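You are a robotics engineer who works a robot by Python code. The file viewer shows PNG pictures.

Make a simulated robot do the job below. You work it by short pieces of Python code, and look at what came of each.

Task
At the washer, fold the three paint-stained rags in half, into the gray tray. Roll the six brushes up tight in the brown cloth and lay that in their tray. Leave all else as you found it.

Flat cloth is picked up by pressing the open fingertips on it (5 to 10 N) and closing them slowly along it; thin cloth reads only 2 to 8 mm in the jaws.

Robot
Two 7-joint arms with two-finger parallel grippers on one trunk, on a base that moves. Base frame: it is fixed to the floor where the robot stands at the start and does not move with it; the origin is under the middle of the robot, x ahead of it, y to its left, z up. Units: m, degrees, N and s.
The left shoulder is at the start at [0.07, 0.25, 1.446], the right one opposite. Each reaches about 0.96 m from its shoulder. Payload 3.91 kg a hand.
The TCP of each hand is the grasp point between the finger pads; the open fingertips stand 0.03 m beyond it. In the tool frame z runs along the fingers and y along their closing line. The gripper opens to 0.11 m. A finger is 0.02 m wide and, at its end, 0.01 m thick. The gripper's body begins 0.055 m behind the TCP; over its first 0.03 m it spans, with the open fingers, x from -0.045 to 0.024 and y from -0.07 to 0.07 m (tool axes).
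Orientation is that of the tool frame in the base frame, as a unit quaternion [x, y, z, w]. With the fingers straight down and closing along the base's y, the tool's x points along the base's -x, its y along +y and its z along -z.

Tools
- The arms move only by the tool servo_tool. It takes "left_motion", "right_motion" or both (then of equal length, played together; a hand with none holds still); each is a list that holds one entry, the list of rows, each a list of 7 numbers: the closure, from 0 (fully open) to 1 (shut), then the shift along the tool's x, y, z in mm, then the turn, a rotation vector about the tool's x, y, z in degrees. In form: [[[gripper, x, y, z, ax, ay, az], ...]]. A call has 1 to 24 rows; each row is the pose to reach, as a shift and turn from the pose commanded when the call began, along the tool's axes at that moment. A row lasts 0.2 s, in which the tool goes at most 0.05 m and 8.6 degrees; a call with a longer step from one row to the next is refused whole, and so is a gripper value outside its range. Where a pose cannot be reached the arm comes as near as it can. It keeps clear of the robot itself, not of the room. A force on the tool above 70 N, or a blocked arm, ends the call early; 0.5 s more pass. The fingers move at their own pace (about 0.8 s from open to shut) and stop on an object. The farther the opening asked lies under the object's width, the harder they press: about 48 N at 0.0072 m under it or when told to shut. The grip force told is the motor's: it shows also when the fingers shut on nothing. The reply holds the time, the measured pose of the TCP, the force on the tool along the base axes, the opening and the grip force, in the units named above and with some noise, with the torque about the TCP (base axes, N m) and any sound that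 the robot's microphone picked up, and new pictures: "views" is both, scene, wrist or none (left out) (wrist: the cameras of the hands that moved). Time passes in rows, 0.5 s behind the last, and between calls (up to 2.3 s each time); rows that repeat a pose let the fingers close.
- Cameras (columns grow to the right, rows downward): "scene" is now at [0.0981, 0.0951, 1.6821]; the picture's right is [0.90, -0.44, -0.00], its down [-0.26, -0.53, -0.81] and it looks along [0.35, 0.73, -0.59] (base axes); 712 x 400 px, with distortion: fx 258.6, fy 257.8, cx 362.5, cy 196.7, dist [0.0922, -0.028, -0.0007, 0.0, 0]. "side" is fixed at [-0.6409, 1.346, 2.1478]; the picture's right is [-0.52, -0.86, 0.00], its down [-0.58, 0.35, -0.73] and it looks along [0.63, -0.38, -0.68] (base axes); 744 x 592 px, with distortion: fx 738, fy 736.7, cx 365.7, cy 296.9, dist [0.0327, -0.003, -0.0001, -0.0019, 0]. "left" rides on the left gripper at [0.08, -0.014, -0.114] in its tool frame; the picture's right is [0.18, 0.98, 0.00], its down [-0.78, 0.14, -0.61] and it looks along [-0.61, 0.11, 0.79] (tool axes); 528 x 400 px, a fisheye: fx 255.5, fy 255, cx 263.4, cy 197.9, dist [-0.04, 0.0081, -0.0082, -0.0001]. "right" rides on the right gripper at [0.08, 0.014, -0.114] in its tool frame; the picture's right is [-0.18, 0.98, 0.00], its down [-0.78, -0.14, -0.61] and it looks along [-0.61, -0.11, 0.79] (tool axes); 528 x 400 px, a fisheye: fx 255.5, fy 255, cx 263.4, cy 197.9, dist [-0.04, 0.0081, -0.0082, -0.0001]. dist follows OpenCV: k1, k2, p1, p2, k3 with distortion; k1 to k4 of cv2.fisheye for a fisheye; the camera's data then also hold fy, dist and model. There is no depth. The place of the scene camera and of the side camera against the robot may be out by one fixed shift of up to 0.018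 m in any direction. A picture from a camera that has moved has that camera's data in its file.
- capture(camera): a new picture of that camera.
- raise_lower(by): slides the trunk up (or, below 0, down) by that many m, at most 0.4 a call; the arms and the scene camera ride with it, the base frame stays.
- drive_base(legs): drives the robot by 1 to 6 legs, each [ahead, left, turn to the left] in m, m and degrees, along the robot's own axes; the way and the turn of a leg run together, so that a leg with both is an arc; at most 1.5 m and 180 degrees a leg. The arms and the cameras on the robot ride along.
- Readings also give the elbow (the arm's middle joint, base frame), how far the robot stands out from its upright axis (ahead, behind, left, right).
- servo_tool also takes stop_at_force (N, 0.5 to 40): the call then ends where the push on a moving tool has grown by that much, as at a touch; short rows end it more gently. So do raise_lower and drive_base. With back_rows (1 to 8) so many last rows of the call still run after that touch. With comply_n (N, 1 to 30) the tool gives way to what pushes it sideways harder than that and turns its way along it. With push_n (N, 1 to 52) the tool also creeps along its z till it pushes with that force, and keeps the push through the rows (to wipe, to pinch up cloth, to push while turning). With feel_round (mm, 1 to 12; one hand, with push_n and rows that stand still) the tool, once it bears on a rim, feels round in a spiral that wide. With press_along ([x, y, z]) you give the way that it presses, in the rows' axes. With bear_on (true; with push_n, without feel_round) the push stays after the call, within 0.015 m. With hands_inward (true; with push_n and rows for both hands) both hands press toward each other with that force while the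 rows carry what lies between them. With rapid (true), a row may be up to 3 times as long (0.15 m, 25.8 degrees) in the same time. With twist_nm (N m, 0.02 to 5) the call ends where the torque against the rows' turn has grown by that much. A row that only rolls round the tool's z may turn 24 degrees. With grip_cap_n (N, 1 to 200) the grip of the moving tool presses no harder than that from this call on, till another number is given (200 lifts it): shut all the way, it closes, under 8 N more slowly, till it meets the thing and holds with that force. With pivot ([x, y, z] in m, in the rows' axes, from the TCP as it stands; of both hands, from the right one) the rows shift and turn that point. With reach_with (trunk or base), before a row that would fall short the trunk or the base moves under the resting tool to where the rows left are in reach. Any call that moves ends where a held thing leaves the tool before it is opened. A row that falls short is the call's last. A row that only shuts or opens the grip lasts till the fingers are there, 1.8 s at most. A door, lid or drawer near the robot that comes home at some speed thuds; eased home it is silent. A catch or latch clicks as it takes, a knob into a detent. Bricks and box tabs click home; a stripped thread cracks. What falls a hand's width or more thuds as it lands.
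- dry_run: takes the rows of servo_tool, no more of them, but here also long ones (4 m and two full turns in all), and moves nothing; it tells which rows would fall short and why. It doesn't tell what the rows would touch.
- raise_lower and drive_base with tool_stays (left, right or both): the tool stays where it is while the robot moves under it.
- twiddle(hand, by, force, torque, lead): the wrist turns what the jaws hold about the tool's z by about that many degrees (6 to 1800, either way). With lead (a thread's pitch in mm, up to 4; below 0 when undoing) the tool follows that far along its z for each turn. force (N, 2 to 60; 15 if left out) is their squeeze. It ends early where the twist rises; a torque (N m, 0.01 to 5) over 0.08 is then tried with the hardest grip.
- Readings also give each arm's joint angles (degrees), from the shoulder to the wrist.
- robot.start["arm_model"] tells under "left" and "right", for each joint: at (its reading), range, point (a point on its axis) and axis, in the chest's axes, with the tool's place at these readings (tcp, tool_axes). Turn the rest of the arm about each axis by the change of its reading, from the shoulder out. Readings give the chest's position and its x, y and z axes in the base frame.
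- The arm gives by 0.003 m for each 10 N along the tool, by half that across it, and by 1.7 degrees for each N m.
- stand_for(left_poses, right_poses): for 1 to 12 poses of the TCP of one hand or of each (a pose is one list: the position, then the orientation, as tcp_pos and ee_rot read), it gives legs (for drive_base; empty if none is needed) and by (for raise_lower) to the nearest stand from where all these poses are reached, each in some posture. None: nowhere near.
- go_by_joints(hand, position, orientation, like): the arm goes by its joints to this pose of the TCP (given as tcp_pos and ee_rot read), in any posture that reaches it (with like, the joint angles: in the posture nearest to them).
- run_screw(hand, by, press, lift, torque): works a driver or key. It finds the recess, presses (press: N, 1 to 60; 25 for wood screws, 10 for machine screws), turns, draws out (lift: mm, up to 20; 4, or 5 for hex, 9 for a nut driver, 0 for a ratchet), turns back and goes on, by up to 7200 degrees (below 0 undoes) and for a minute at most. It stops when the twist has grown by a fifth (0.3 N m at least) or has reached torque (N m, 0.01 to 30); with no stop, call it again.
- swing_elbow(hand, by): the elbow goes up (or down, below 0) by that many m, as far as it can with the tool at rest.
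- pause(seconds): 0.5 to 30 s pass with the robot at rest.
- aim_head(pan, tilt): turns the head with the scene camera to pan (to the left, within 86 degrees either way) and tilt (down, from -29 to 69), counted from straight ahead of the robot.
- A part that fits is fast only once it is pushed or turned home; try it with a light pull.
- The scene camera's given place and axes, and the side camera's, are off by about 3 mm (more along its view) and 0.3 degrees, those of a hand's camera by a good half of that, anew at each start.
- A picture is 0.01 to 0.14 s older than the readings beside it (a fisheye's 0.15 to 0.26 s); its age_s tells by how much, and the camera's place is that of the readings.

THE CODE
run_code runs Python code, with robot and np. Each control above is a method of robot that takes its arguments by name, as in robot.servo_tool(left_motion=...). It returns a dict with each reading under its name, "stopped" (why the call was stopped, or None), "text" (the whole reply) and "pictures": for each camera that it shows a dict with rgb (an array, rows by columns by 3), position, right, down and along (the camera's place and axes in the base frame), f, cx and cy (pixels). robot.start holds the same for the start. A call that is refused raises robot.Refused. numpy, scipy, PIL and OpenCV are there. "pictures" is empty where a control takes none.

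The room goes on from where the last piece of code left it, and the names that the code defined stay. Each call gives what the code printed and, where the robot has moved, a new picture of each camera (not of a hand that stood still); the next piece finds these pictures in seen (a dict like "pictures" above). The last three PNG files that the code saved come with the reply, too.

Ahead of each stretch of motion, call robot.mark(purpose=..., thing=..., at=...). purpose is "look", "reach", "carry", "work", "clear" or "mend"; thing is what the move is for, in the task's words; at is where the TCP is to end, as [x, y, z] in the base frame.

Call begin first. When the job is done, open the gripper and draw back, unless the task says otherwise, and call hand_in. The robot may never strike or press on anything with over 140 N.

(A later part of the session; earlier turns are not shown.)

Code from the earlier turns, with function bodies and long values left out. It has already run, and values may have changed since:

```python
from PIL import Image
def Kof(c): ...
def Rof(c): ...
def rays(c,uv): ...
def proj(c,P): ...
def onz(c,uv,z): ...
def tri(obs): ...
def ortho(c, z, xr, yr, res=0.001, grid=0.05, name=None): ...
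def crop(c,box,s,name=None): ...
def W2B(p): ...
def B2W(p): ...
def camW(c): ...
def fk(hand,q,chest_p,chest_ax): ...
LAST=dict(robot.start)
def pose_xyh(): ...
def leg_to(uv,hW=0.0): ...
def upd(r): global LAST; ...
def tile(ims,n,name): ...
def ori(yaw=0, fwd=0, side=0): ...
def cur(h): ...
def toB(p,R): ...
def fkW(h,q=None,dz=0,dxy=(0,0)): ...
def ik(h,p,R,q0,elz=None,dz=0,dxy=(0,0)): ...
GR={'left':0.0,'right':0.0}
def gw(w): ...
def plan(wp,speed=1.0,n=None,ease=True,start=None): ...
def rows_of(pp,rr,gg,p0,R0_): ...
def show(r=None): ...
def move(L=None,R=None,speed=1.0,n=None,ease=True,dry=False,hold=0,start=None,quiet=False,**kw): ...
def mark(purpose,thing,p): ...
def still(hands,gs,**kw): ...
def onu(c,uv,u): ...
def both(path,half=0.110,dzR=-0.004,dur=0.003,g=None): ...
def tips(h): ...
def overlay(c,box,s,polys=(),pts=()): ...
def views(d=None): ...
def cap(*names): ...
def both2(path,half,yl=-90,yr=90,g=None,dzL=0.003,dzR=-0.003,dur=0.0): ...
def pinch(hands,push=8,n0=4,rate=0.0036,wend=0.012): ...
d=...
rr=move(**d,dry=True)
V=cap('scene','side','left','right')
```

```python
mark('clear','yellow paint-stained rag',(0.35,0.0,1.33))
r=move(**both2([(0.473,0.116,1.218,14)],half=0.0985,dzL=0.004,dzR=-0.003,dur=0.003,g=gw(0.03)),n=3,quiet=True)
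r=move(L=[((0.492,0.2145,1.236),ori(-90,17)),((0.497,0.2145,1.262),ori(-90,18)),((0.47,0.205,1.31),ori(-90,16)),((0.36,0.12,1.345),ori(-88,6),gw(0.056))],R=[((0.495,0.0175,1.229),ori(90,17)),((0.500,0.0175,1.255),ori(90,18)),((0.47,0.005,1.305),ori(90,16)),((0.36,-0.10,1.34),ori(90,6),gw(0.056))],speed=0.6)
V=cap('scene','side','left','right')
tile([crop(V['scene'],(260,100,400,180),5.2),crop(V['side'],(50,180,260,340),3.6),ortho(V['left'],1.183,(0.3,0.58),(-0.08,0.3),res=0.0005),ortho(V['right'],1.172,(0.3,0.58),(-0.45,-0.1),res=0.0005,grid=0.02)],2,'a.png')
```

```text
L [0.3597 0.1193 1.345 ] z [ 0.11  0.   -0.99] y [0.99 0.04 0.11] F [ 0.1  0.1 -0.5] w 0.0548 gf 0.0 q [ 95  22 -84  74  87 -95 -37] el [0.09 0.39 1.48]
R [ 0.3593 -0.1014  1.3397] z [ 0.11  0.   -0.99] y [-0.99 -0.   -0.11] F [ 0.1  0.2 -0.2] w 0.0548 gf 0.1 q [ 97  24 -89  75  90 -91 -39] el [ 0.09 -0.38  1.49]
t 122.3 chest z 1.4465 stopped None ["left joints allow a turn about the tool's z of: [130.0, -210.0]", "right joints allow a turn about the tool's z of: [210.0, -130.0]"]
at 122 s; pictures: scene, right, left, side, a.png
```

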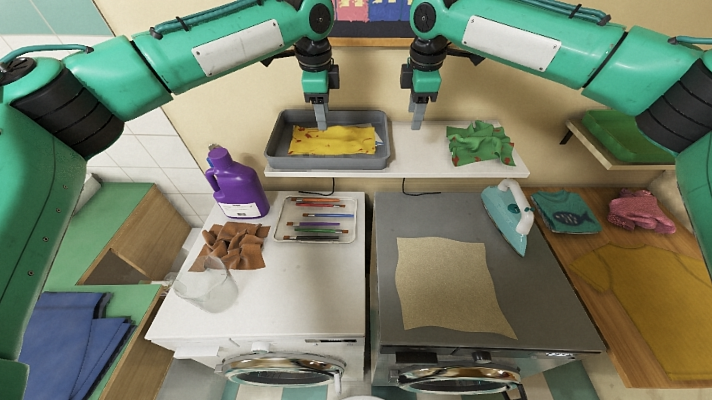

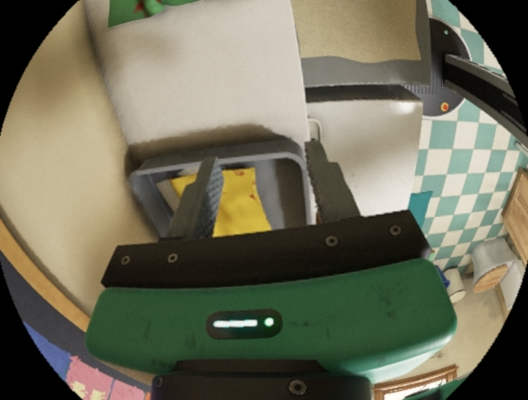

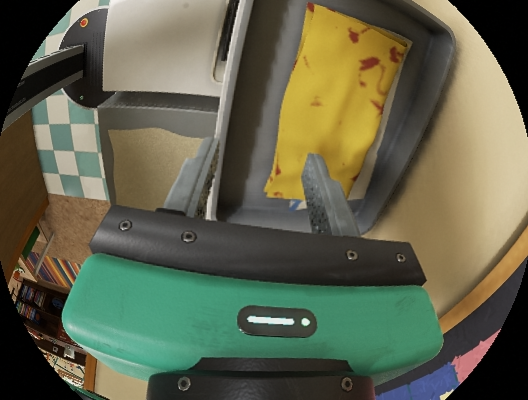

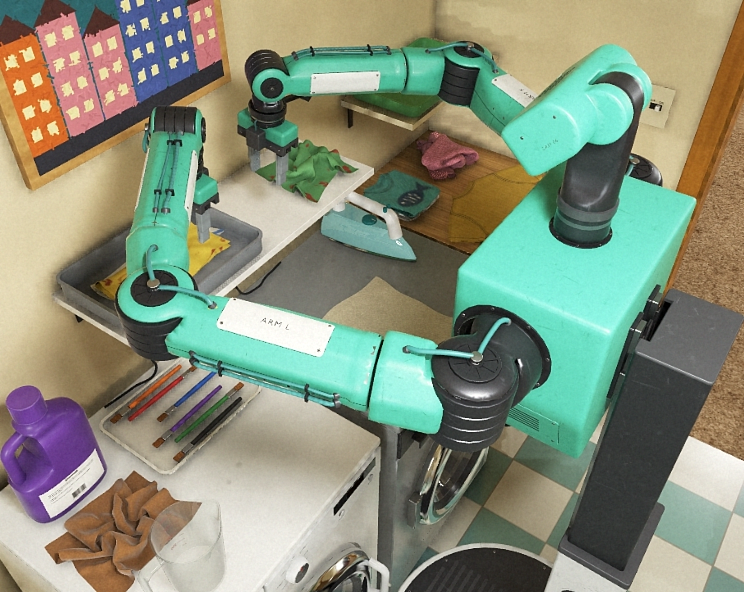

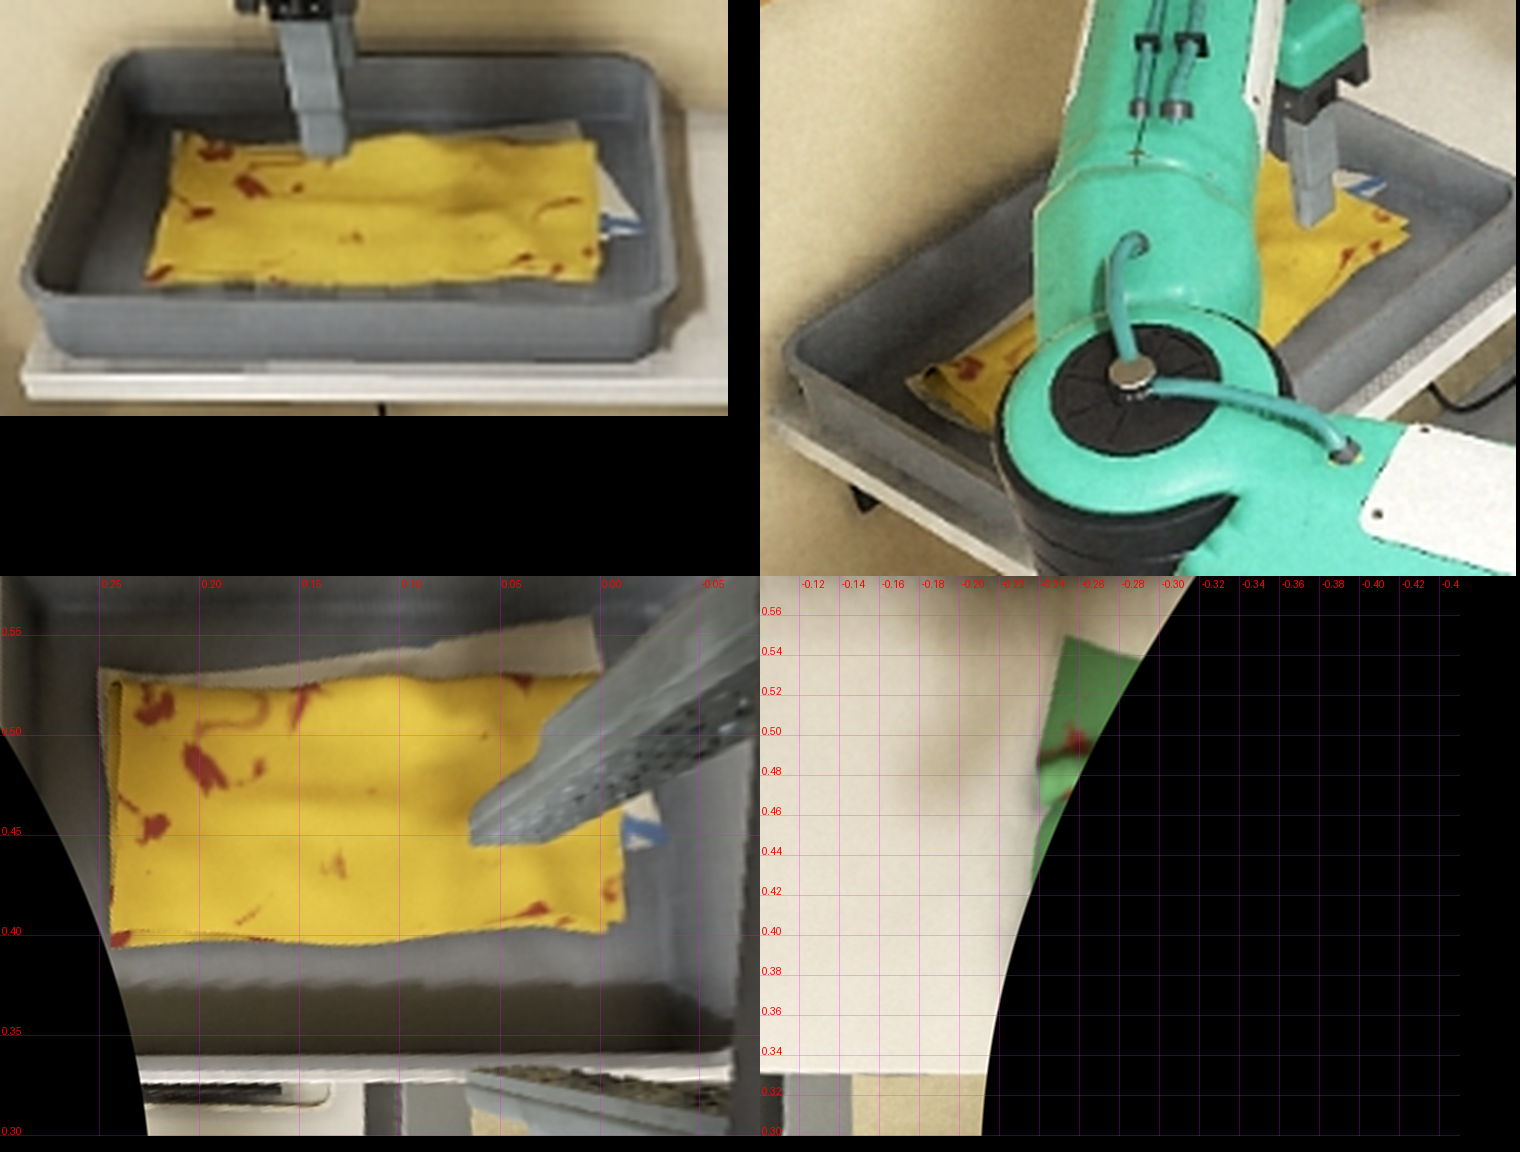

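```python
mark('reach','green paint-stained rag',(0.385,-0.247,1.205))
r=upd(robot.drive_base(legs=[leg_to((-0.356,-0.16))])); print(pose_xyh(), r['stopped'])
d=dict(L=[((0.365,-0.16,1.32),ori(-88,2),gw(0.06)),((0.378,-0.238,1.275),ori(-88,0),gw(0.06))],R=[((0.365,-0.34,1.32),ori(90,2),gw(0.06)),((0.375,-0.385,1.275),ori(90,0),gw(0.06))])
rr=move(**d,dry=True)
if 'every row' in rr['text']: r=move(**d)
V=cap('scene','left','right')
tile([ortho(V['left'],1.177,(0.29,0.5),(-0.42,-0.2),res=0.0003,grid=0.02),ortho(V['right'],1.168,(0.29,0.5),(-0.46,-0.24),res=0.0003,grid=0.02)],2,'a.png')
tile([crop(V['left'],(200,90,400,240),3.6),crop(V['right'],(130,80,330,240),3.6)],2,'b.png')
```

```text
(array([-0.3503, -0.1621]), 0.0) None
7 rows: every row is in reach
L [ 0.3781 -0.2358  1.275 ] z [ 0. -0. -1.] y [1.   0.04 0.  ] F [ 0.2 -0.1 -0.1] w 0.0609 gf 0.1 q [ 90  -6 -85  44  86 -93 -39] el [0.11 0.03 1.45]
R [ 0.3749 -0.3825  1.2758] z [-0.  0. -1.] y [-1. -0.  0.] F [0.2 0.  0.1] w 0.0606 gf 0.1 q [ 92  32 -90  71  92 -91 -51] el [ 0.07 -0.6   1.46]
t 127.1 chest z 1.4456 stopped None ["left joints allow a turn about the tool's z of: [130.0, -210.0]", "right joints allow a turn about the tool's z of: [220.0, -120.0]"]
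at 127 s; pictures: scene, right, left, side, a.png, b.png
```

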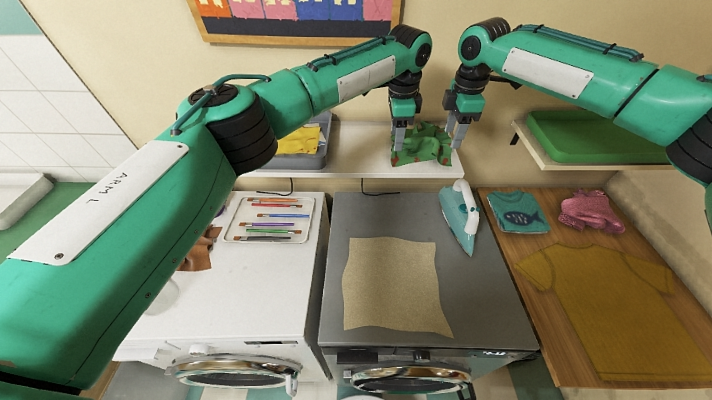

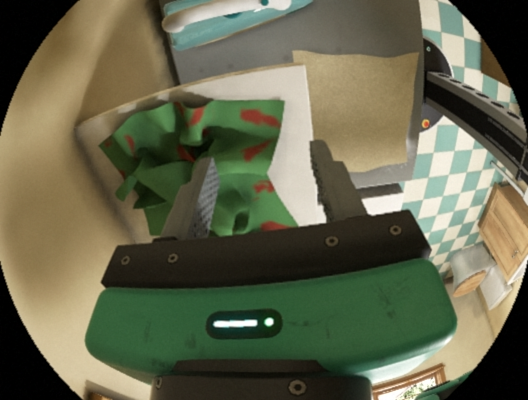

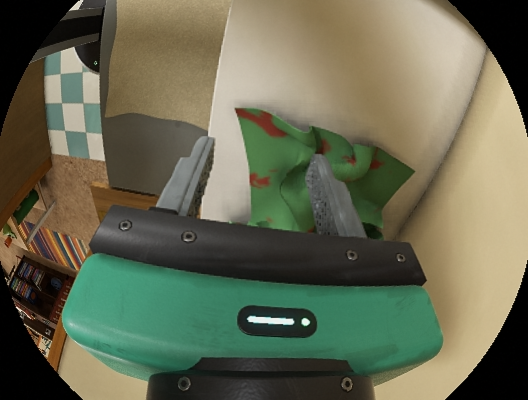

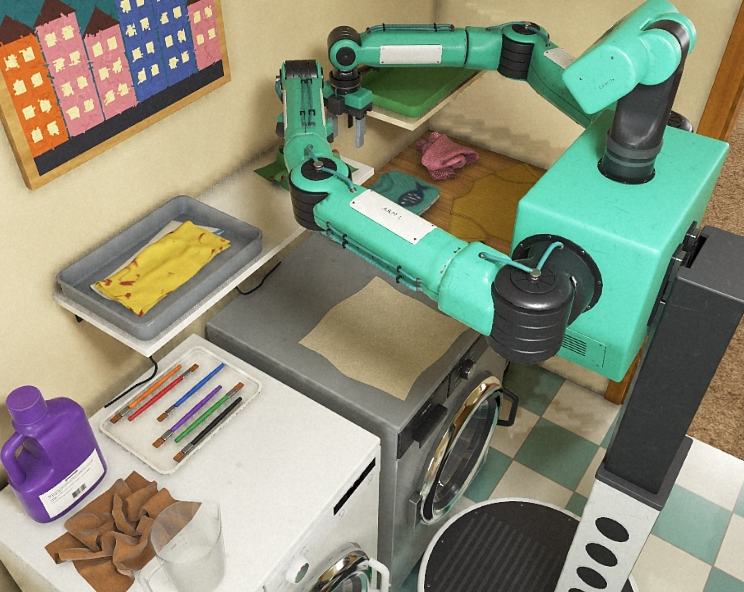

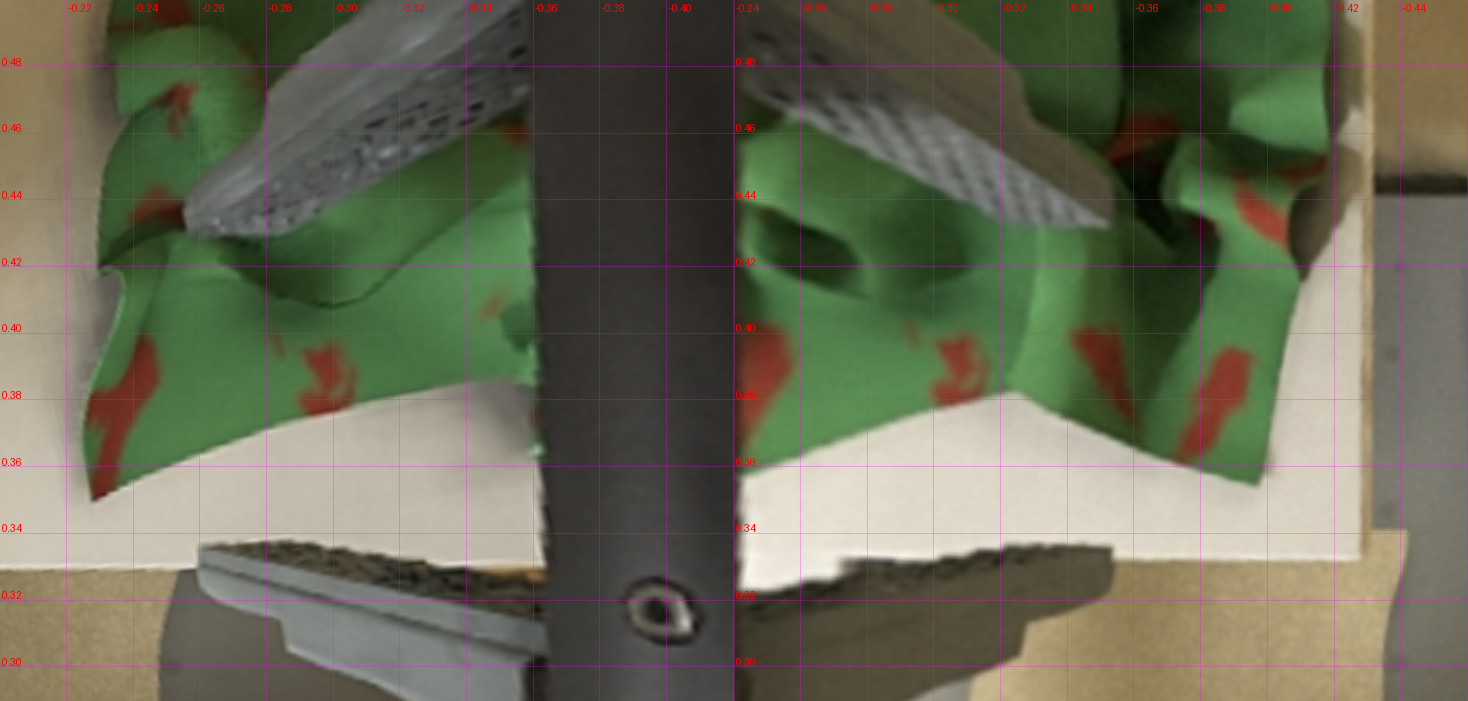

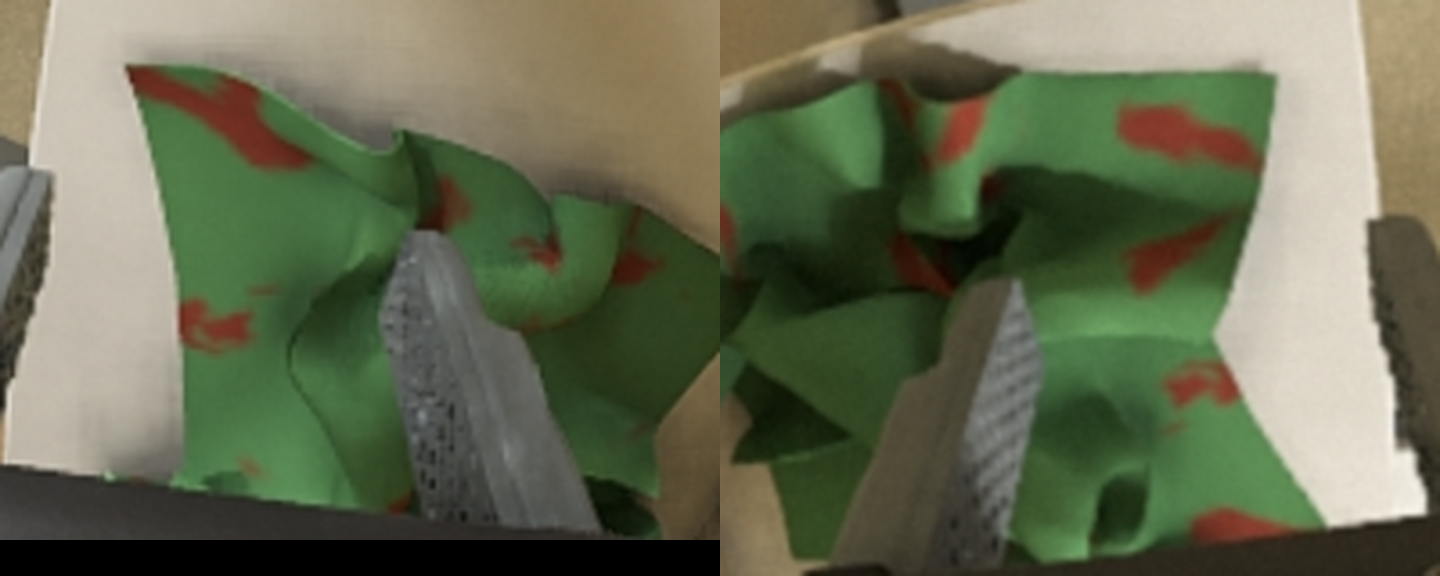

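```python
mark('reach','green paint-stained rag',(0.378,-0.241,1.207))
d=dict(L=[((0.378,-0.241,1.24),ori(-88),gw(0.062)),((0.378,-0.241,1.211),ori(-88),gw(0.062))],R=[((0.383,-0.387,1.235),ori(88),gw(0.07)),((0.383,-0.387,1.203),ori(88),gw(0.07))])
r=move(**d,speed=0.7)
r=pinch(['left','right'],7,3,rate=0.004)
```

```text
L [ 0.3775 -0.2416  1.2107] z [-0.01 -0.   -1.  ] y [ 1.    0.04 -0.01] F [ 0.4  0.2 -0.1] w 0.0609 gf 0.0 q [ 86  -7 -88  41  85 -88 -40] el [0.11 0.02 1.42]
R [ 0.3835 -0.3882  1.2022] z [ 0. -0. -1.] y [-1.    0.04 -0.  ] F [ 0.   0.  -0.3] w 0.0696 gf 0.1 q [ 87  31 -92  68  89 -85 -50] el [ 0.07 -0.6   1.43]
t 128.4 chest z 1.4473 stopped None ["left joints allow a turn about the tool's z of: [130.0, -210.0]", "right joints allow a turn about the tool's z of: [220.0, -120.0]"]
L [ 0.3774 -0.242   1.2054] z [ 0.  0. -1.] y [1.   0.03 0.  ] F [ 1.6 -0.4  6.6] w 0.0038 gf 16.2 q [ 85  -7 -88  41  84 -88 -40] el [0.11 0.02 1.41]
R [ 0.3834 -0.3881  1.1978] z [ 0.01 -0.   -1.  ] y [-1.    0.04 -0.01] F [ 0.8 -0.   7. ] w 0.0035 gf 14.6 q [ 86  31 -92  68  88 -85 -50] el [ 0.07 -0.59  1.42]
t 137.2 chest z 1.4472 stopped None ["left joints allow a turn about the tool's z of: [130.0, -210.0]", "right joints allow a turn about the tool's z of: [220.0, -120.0]"]
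at 137 s; pictures: scene, right, left, side
```

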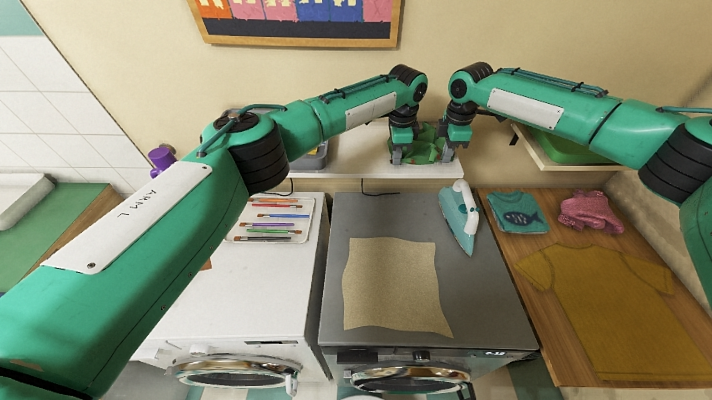

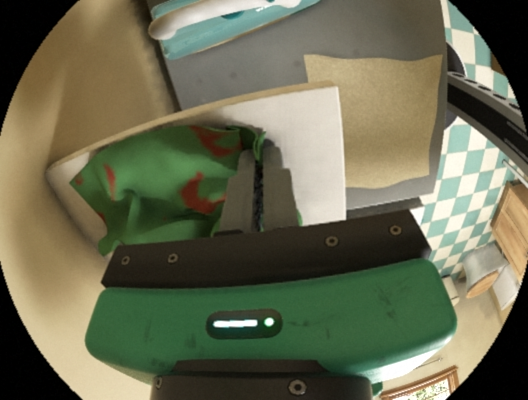

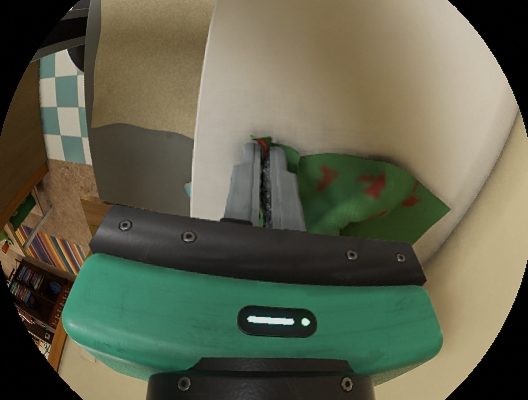

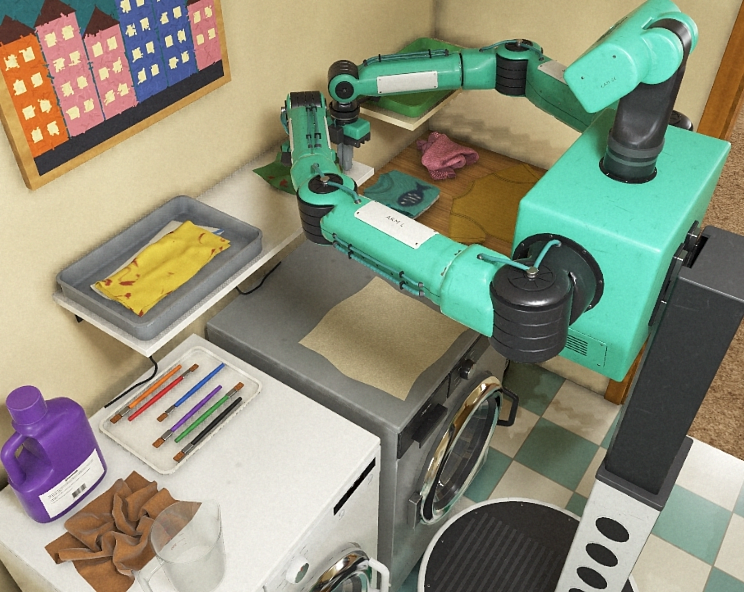

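```python
mark('carry','green paint-stained rag',(0.235,0.26,0.9))
d=dict(L=[((0.370,-0.238,1.29),ori(-89)),((0.31,-0.205,1.39),ori(-90)),((0.20,-0.115,1.385),ori(-90)),((0.10,-0.063,1.28),ori(-90))],
       R=[((0.374,-0.388,1.283),ori(89)),((0.31,-0.378,1.384),ori(90)),((0.20,-0.307,1.379),ori(90)),((0.10,-0.258,1.274),ori(90))])
rr=move(**d,dry=True)
if 'every row' in rr['text']:
    r=move(**d,speed=0.8)
    if not r['stopped']:
        r=upd(robot.drive_base(legs=[leg_to((-0.355,0.16))])); show(r); print(pose_xyh())
```

```text
14 rows: every row is in reach
L [ 0.1012 -0.0621  1.2762] z [-0. -0. -1.] y [ 1.  0. -0.] F [ 0.4 -1.1 -0.2] w 0.0038 gf 16.0 q [ 90  35 -86 122  92 -93  -3] el [0.06 0.31 1.45]
R [ 0.0997 -0.2576  1.2711] z [-0.01 -0.01 -1.  ] y [-1.    0.    0.01] F [ 0.1  0.6 -0.4] w 0.0032 gf 13.5 q [ 93  36 -91 122  93 -90  -3] el [ 0.05 -0.62  1.47]
t 141.5 chest z 1.4467 stopped None ["left joints allow a turn about the tool's z of: [160.0, -170.0]", "right joints allow a turn about the tool's z of: [170.0, -160.0]"]
L [0.095  0.2619 1.2768] z [-0. -0. -1.] y [ 1.  0. -0.] F [-0.1 -1.2 -0.6] w 0.0038 gf 15.5 q [ 90  35 -86 122  92 -93  -3] el [0.05 0.63 1.45]
R [0.0944 0.0663 1.271 ] z [-0.01 -0.01 -1.  ] y [-1.    0.    0.01] F [ 0.3  0.6 -0.3] w 0.0032 gf 13.4 q [ 93  36 -91 122  93 -90  -3] el [ 0.05 -0.3   1.47]
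t 144.4 chest z 1.4469 stopped None []
(array([-0.3587,  0.1658]), 0.0)
at 145 s; pictures: scene, right, left, side
```

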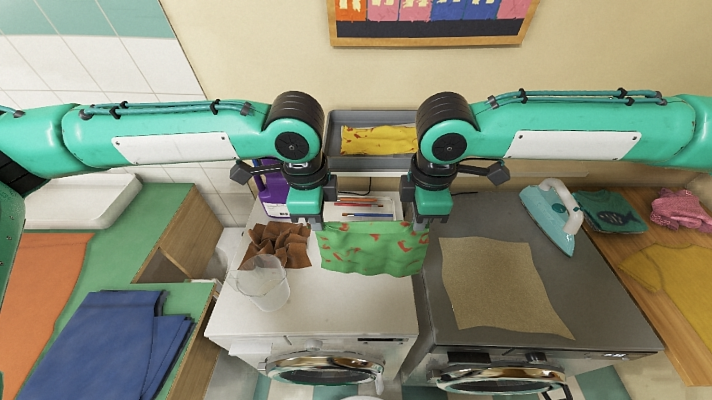

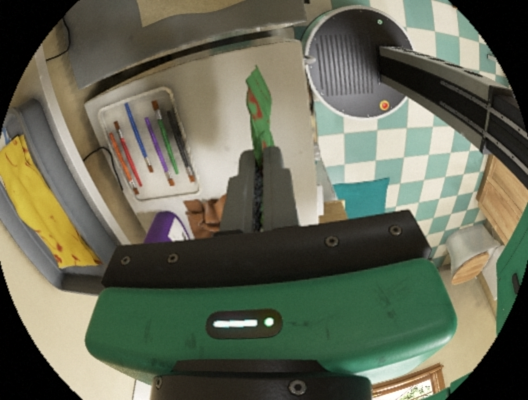

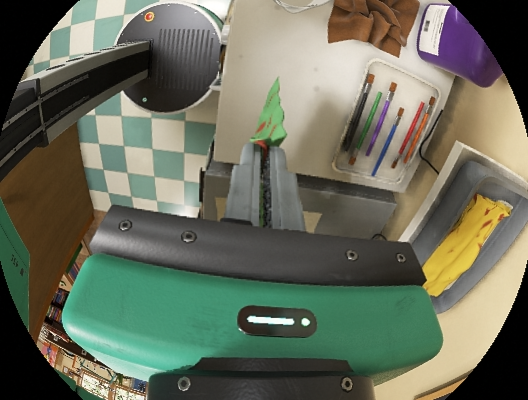

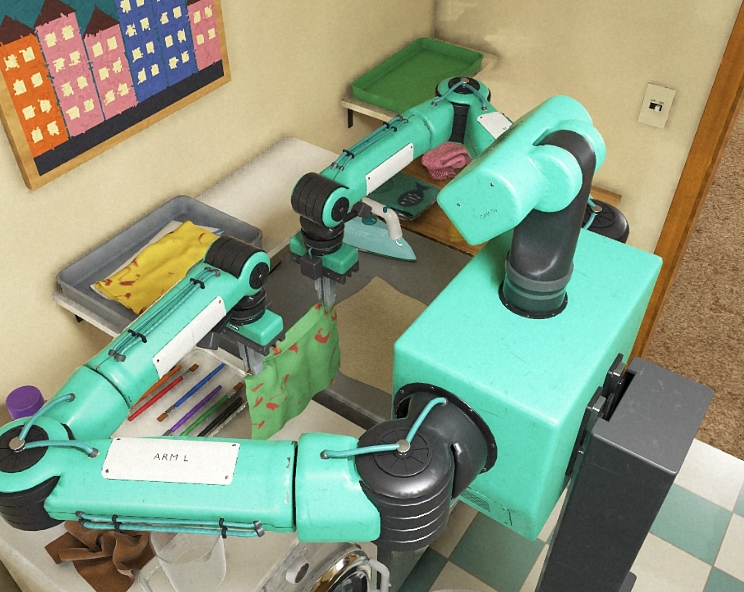

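```python
mark('carry','green paint-stained rag',(0.225,0.26,0.897))
d=both2([(0.02,0.163,1.19,-5),(-0.03,0.162,1.10,-10),(-0.025,0.162,1.025,-10),(0.06,0.162,0.99,-6),(0.155,0.162,0.94,-2),(0.222,0.162,0.895,0)],half=0.0995)
rr=move(**d,dry=True)
if 'every row' in rr['text']:
    r=move(**d,speed=0.7)
    if not r['stopped']:
        mark('clear','green paint-stained rag',(0.15,0.24,0.97))
        r=move(**both2([(0.225,0.162,0.894,0)],half=0.0995,g=gw(0.03)),n=3,quiet=True)
        r=move(L=[((0.237,0.261,0.925),None,gw(0.04)),((0.22,0.255,0.97),None,gw(0.07)),((0.155,0.24,0.975),None,gw(0.10))],R=[((0.237,0.062,0.919),None,gw(0.04)),((0.22,0.06,0.964),None,gw(0.07)),((0.16,0.06,0.969),None,gw(0.10))],speed=0.7)
V=cap('scene','left','right')
tile([ortho(V['scene'],0.853,(-0.03,0.33),(-0.03,0.36),res=0.0007,grid=0.02),ortho(V['left'],0.856,(-0.03,0.33),(-0.03,0.36),res=0.0007,grid=0.02),ortho(V['right'],0.85,(-0.03,0.33),(-0.03,0.36),res=0.0007,grid=0.02)],3,'a.png')
```

```text
15 rows: every row is in reach
L [0.2226 0.2616 0.8975] z [ 0.  0. -1.] y [ 1. -0.  0.] F [ 0.1 -0.1 -0.2] w 0.0035 gf 15.6 q [  62   21 -102   74   68  -63  -28] el [0.05 0.54 1.27]
R [0.2225 0.0628 0.8916] z [-0. -0. -1.] y [-1.  0.  0.] F [-0.   0.4 -0.1] w 0.0032 gf 14.0 q [  64   21 -106   74   70  -60  -28] el [ 0.05 -0.21  1.27]
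t 149.7 chest z 1.4476 stopped None ["left joints allow a turn about the tool's z of: [140.0, -240.0]", "right joints allow a turn about the tool's z of: [210.0, -140.0]"]
L [0.1551 0.2394 0.9747] z [-0.  0. -1.] y [ 1.  0. -0.] F [ 0.4  0.2 -0.3] w 0.1003 gf 0.1 q [  67   26 -103   95   66  -70  -14] el [0.05 0.57 1.3 ]
R [0.1591 0.059  0.9686] z [ 0.  0. -1.] y [-1.  0. -0.] F [ 0.2  0.1 -0.2] w 0.1003 gf 0.1 q [  70   29 -108   96   67  -66  -15] el [ 0.05 -0.26  1.32]
t 152.8 chest z 1.4473 stopped None ["left joints allow a turn about the tool's z of: [160.0, -240.0]", "right joints allow a turn about the tool's z of: [250.0, -160.0]"]
at 153 s; pictures: scene, right, left, side, a.png
```

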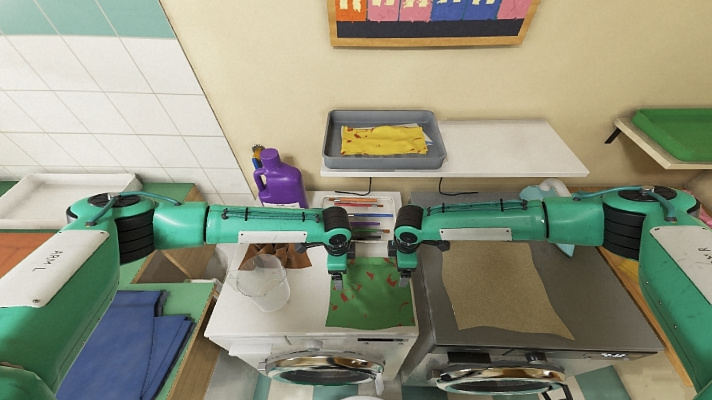

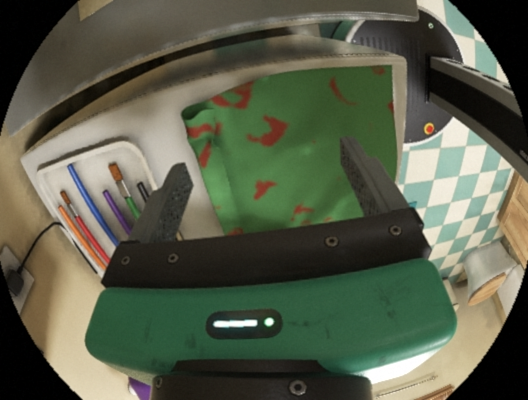

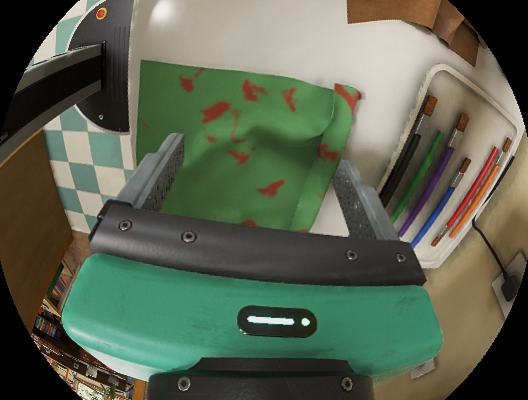

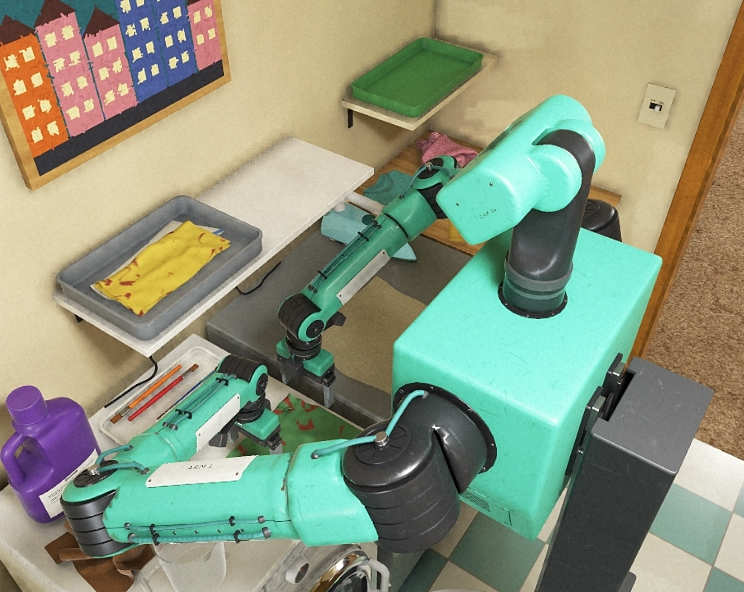

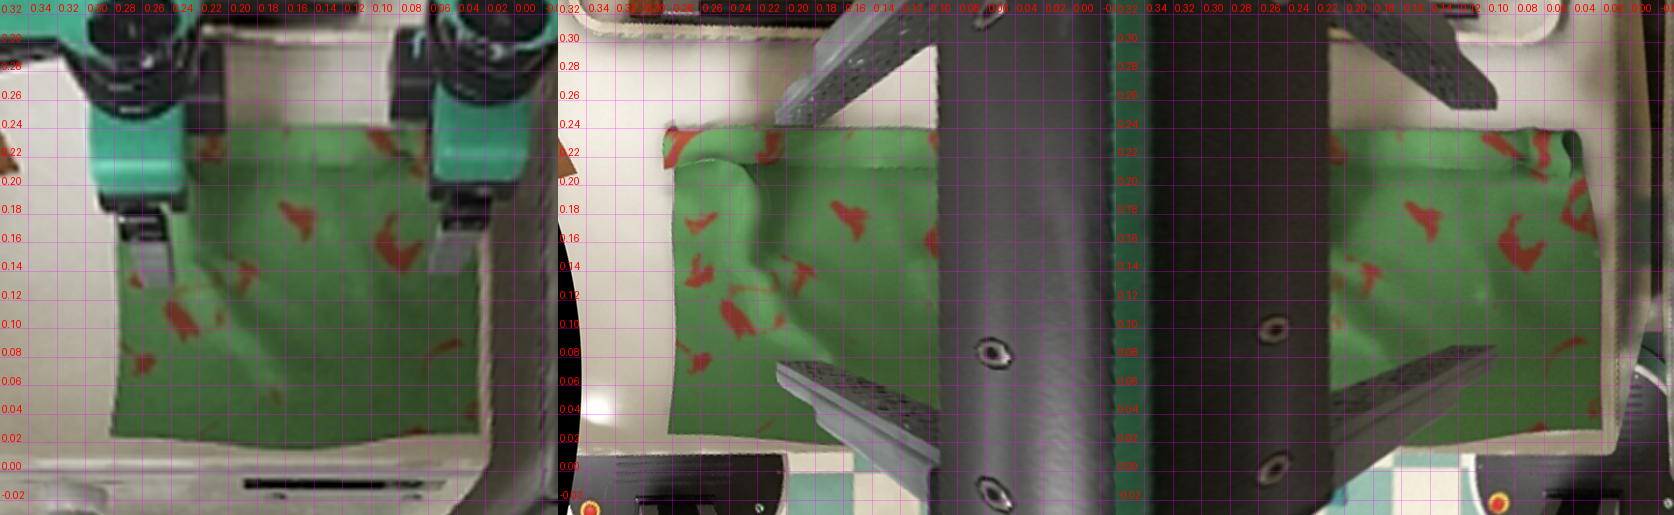

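```python
V=cap('scene','left','right')
tile([crop(V['left'],(250,50,400,240),5),crop(V['right'],(160,60,310,250),5)],2,'a.png')
```

```text
at 153 s; pictures: a.png
```

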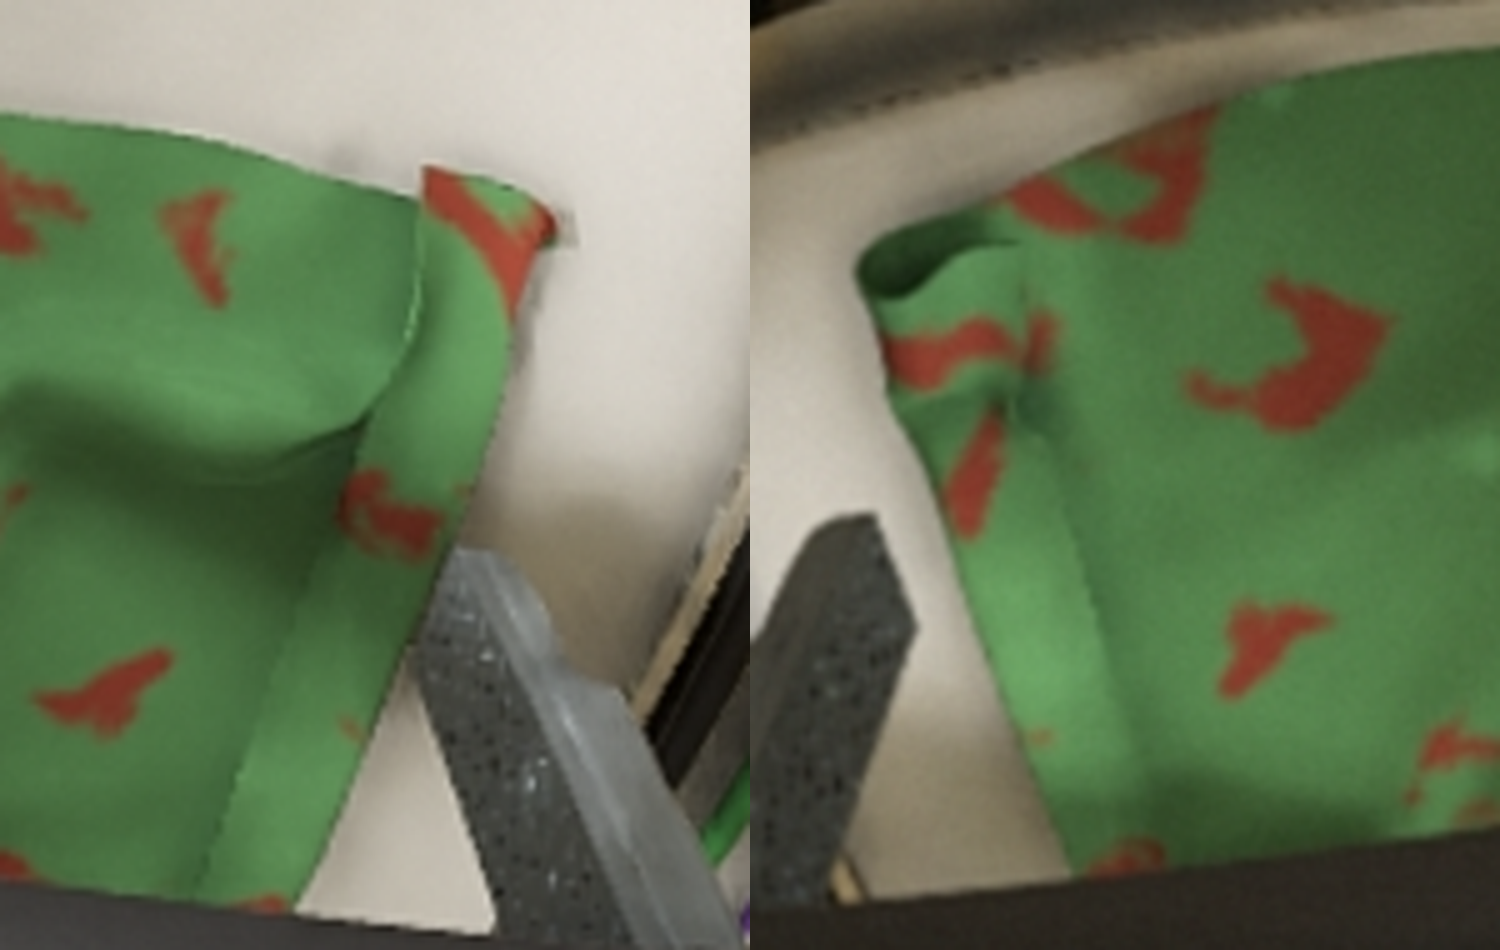

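```python
mark('reach','green paint-stained rag',(0.150,0.248,0.885))
r=move(L=[((0.150,0.248,0.92),ori(-90),gw(0.09)),((0.150,0.248,0.889),ori(-90))],R=[((0.152,0.057,0.914),ori(90),gw(0.09)),((0.152,0.057,0.883),ori(90))],speed=0.7,quiet=True)
mark('work','green paint-stained rag',(0.150,0.248,0.885))
r=pinch(['left','right'],9,3,rate=0.004)
if min(LAST['left_grip_width'],LAST['right_grip_width'])>0.0012:
    mark('carry','green paint-stained rag',(0.47,0.21,1.225))
    d=dict(L=[((0.150,0.246,0.96),ori(-90)),((0.165,0.228,1.10),ori(-90,3)),((0.195,0.213,1.25),ori(-90,10)),((0.245,0.211,1.295),ori(-90,12))],
       R=[((0.152,0.055,0.954),ori(90)),((0.167,0.036,1.094),ori(90,3)),((0.197,0.020,1.244),ori(90,10)),((0.247,0.018,1.289),ori(90,12))])
    r=move(**d,speed=0.8)
V=cap('scene','side','left','right')
tile([crop(V['scene'],(300,120,480,220),4),crop(V['side'],(160,220,320,360),4),crop(V['right'],(190,40,340,180),4),crop(V['left'],(190,40,340,180),4)],2,'a.png')
```

```text
L [0.1514 0.2473 0.8833] z [ 0.01  0.   -1.  ] y [ 1.   -0.    0.01] F [1.3 1.2 8.9] w 0.0032 gf 5.9 q [  60   23 -105   85   61  -63  -17] el [0.03 0.55 1.25]
R [0.154  0.0585 0.8787] z [ 0.01  0.   -1.  ] y [-1.   -0.   -0.01] F [0.2 0.7 8.1] w 0.0049 gf 14.8 q [  62   25 -108   85   63  -59  -18] el [ 0.04 -0.24  1.27]
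t 169.1 chest z 1.4465 stopped None ["left joints allow a turn about the tool's z of: [160.0, -240.0]", "right joints allow a turn about the tool's z of: [250.0, -160.0]"]
L [0.2467 0.2131 1.2903] z [ 0.2  -0.01 -0.98] y [ 0.98 -0.    0.2 ] F [ 0.2 -0.8 -0.5] w 0.0023 gf 48.2 q [ 92  25 -87  99  81 -89 -16] el [0.08 0.57 1.46]
R [0.2483 0.0187 1.2833] z [ 0.2  -0.   -0.98] y [-0.98 -0.   -0.2 ] F [-0.2  0.4  0. ] w 0.0046 gf 14.0 q [ 95  38 -93 104  83 -85 -23] el [ 0.04 -0.31  1.47]
t 173.1 chest z 1.4486 stopped None ["left joints allow a turn about the tool's z of: [150.0, -200.0]", "right joints allow a turn about the tool's z of: [200.0, -150.0]"]
at 173 s; pictures: scene, right, left, side, a.png
```

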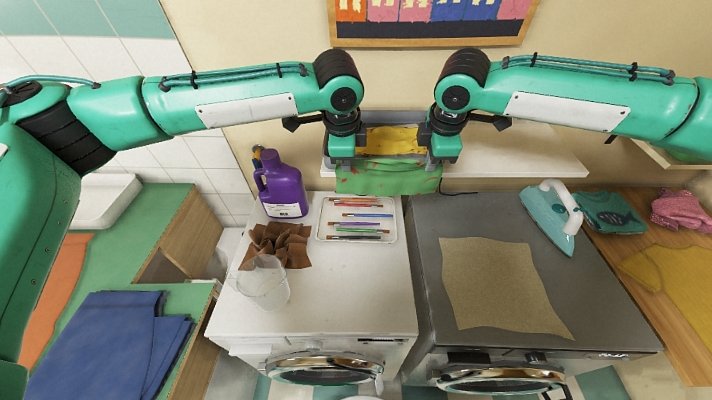

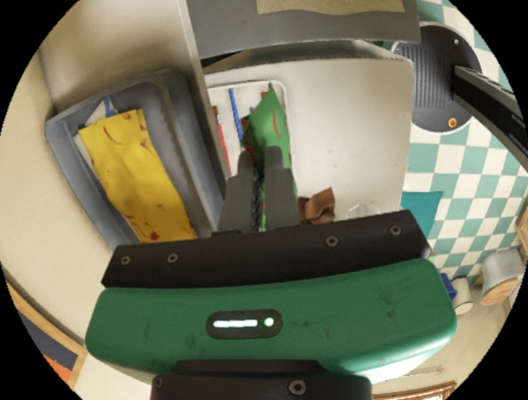

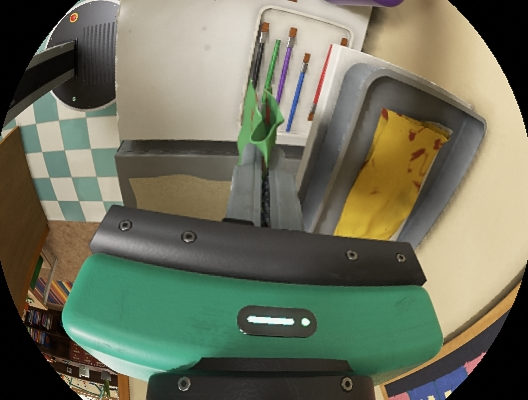

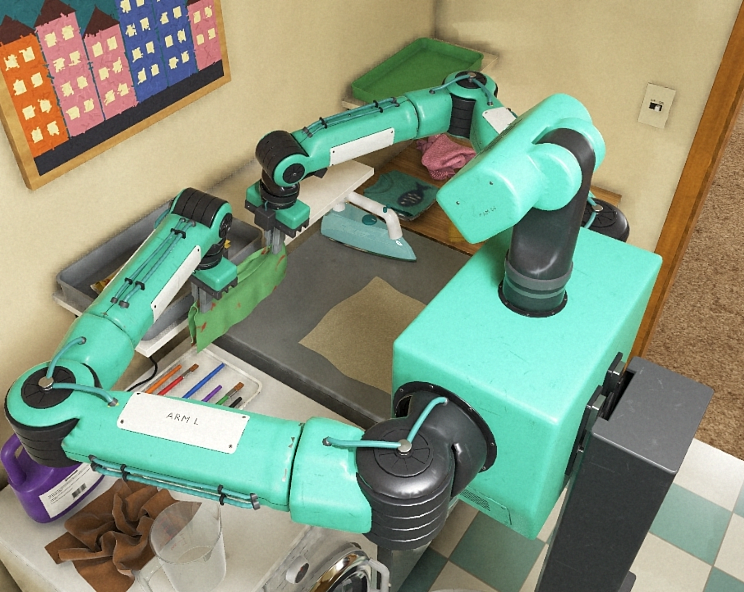

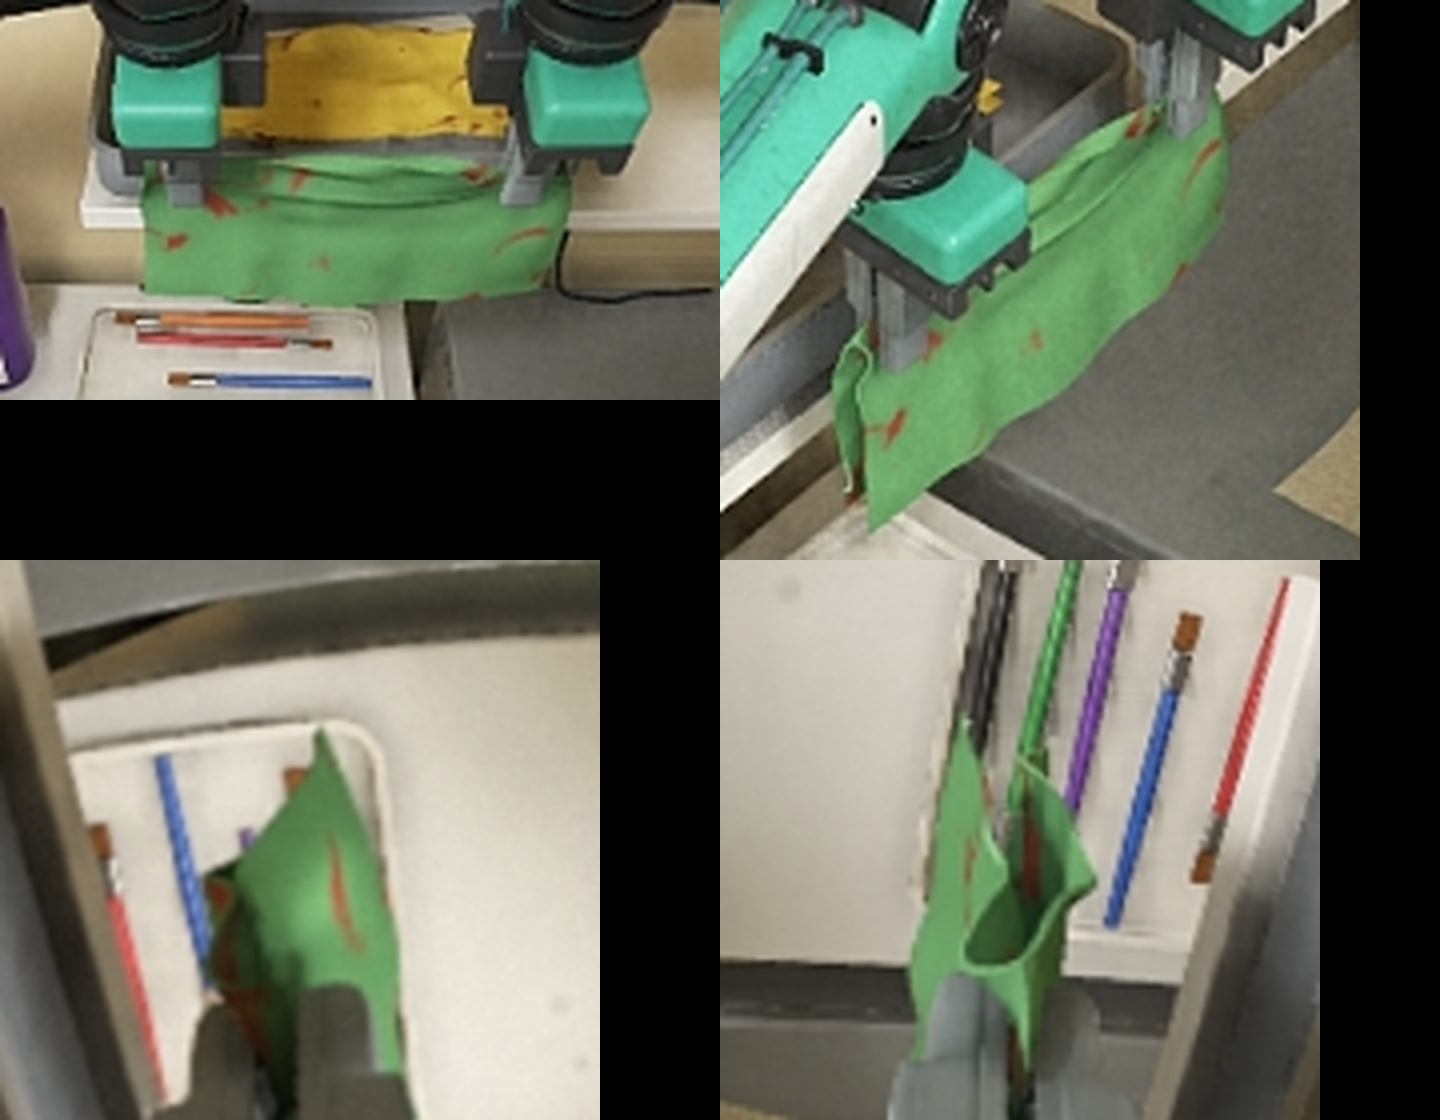

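```python
def avg(name,n=4):
    cs=[cap(name)[name] for _ in range(n)]; c=dict(cs[-1]); c['rgb']=np.mean([x['rgb'] for x in cs],axis=0).astype(np.uint8); return c
def bright(I,g=0.6): return Image.fromarray((255*(np.array(I)/255.)**g).astype(np.uint8))
cr=avg('right'); cl=avg('left')
tile([bright(crop(cr,(220,70,310,240),7)),bright(crop(cl,(220,70,310,240),7))],2,'a.png')
show()
```

```text
L [0.2467 0.2131 1.2903] z [ 0.2  -0.01 -0.98] y [ 0.98 -0.    0.2 ] F [ 0.2 -0.8 -0.5] w 0.0023 gf 48.2 q [ 92  25 -87  99  81 -89 -16] el [0.08 0.57 1.46]
R [0.2483 0.0187 1.2833] z [ 0.2  -0.   -0.98] y [-0.98 -0.   -0.2 ] F [-0.2  0.4  0. ] w 0.0046 gf 14.0 q [ 95  38 -93 104  83 -85 -23] el [ 0.04 -0.31  1.47]
t 173.1 chest z 1.4486 stopped None ["left joints allow a turn about the tool's z of: [150.0, -200.0]", "right joints allow a turn about the tool's z of: [200.0, -150.0]"]
at 173 s; pictures: a.png
```

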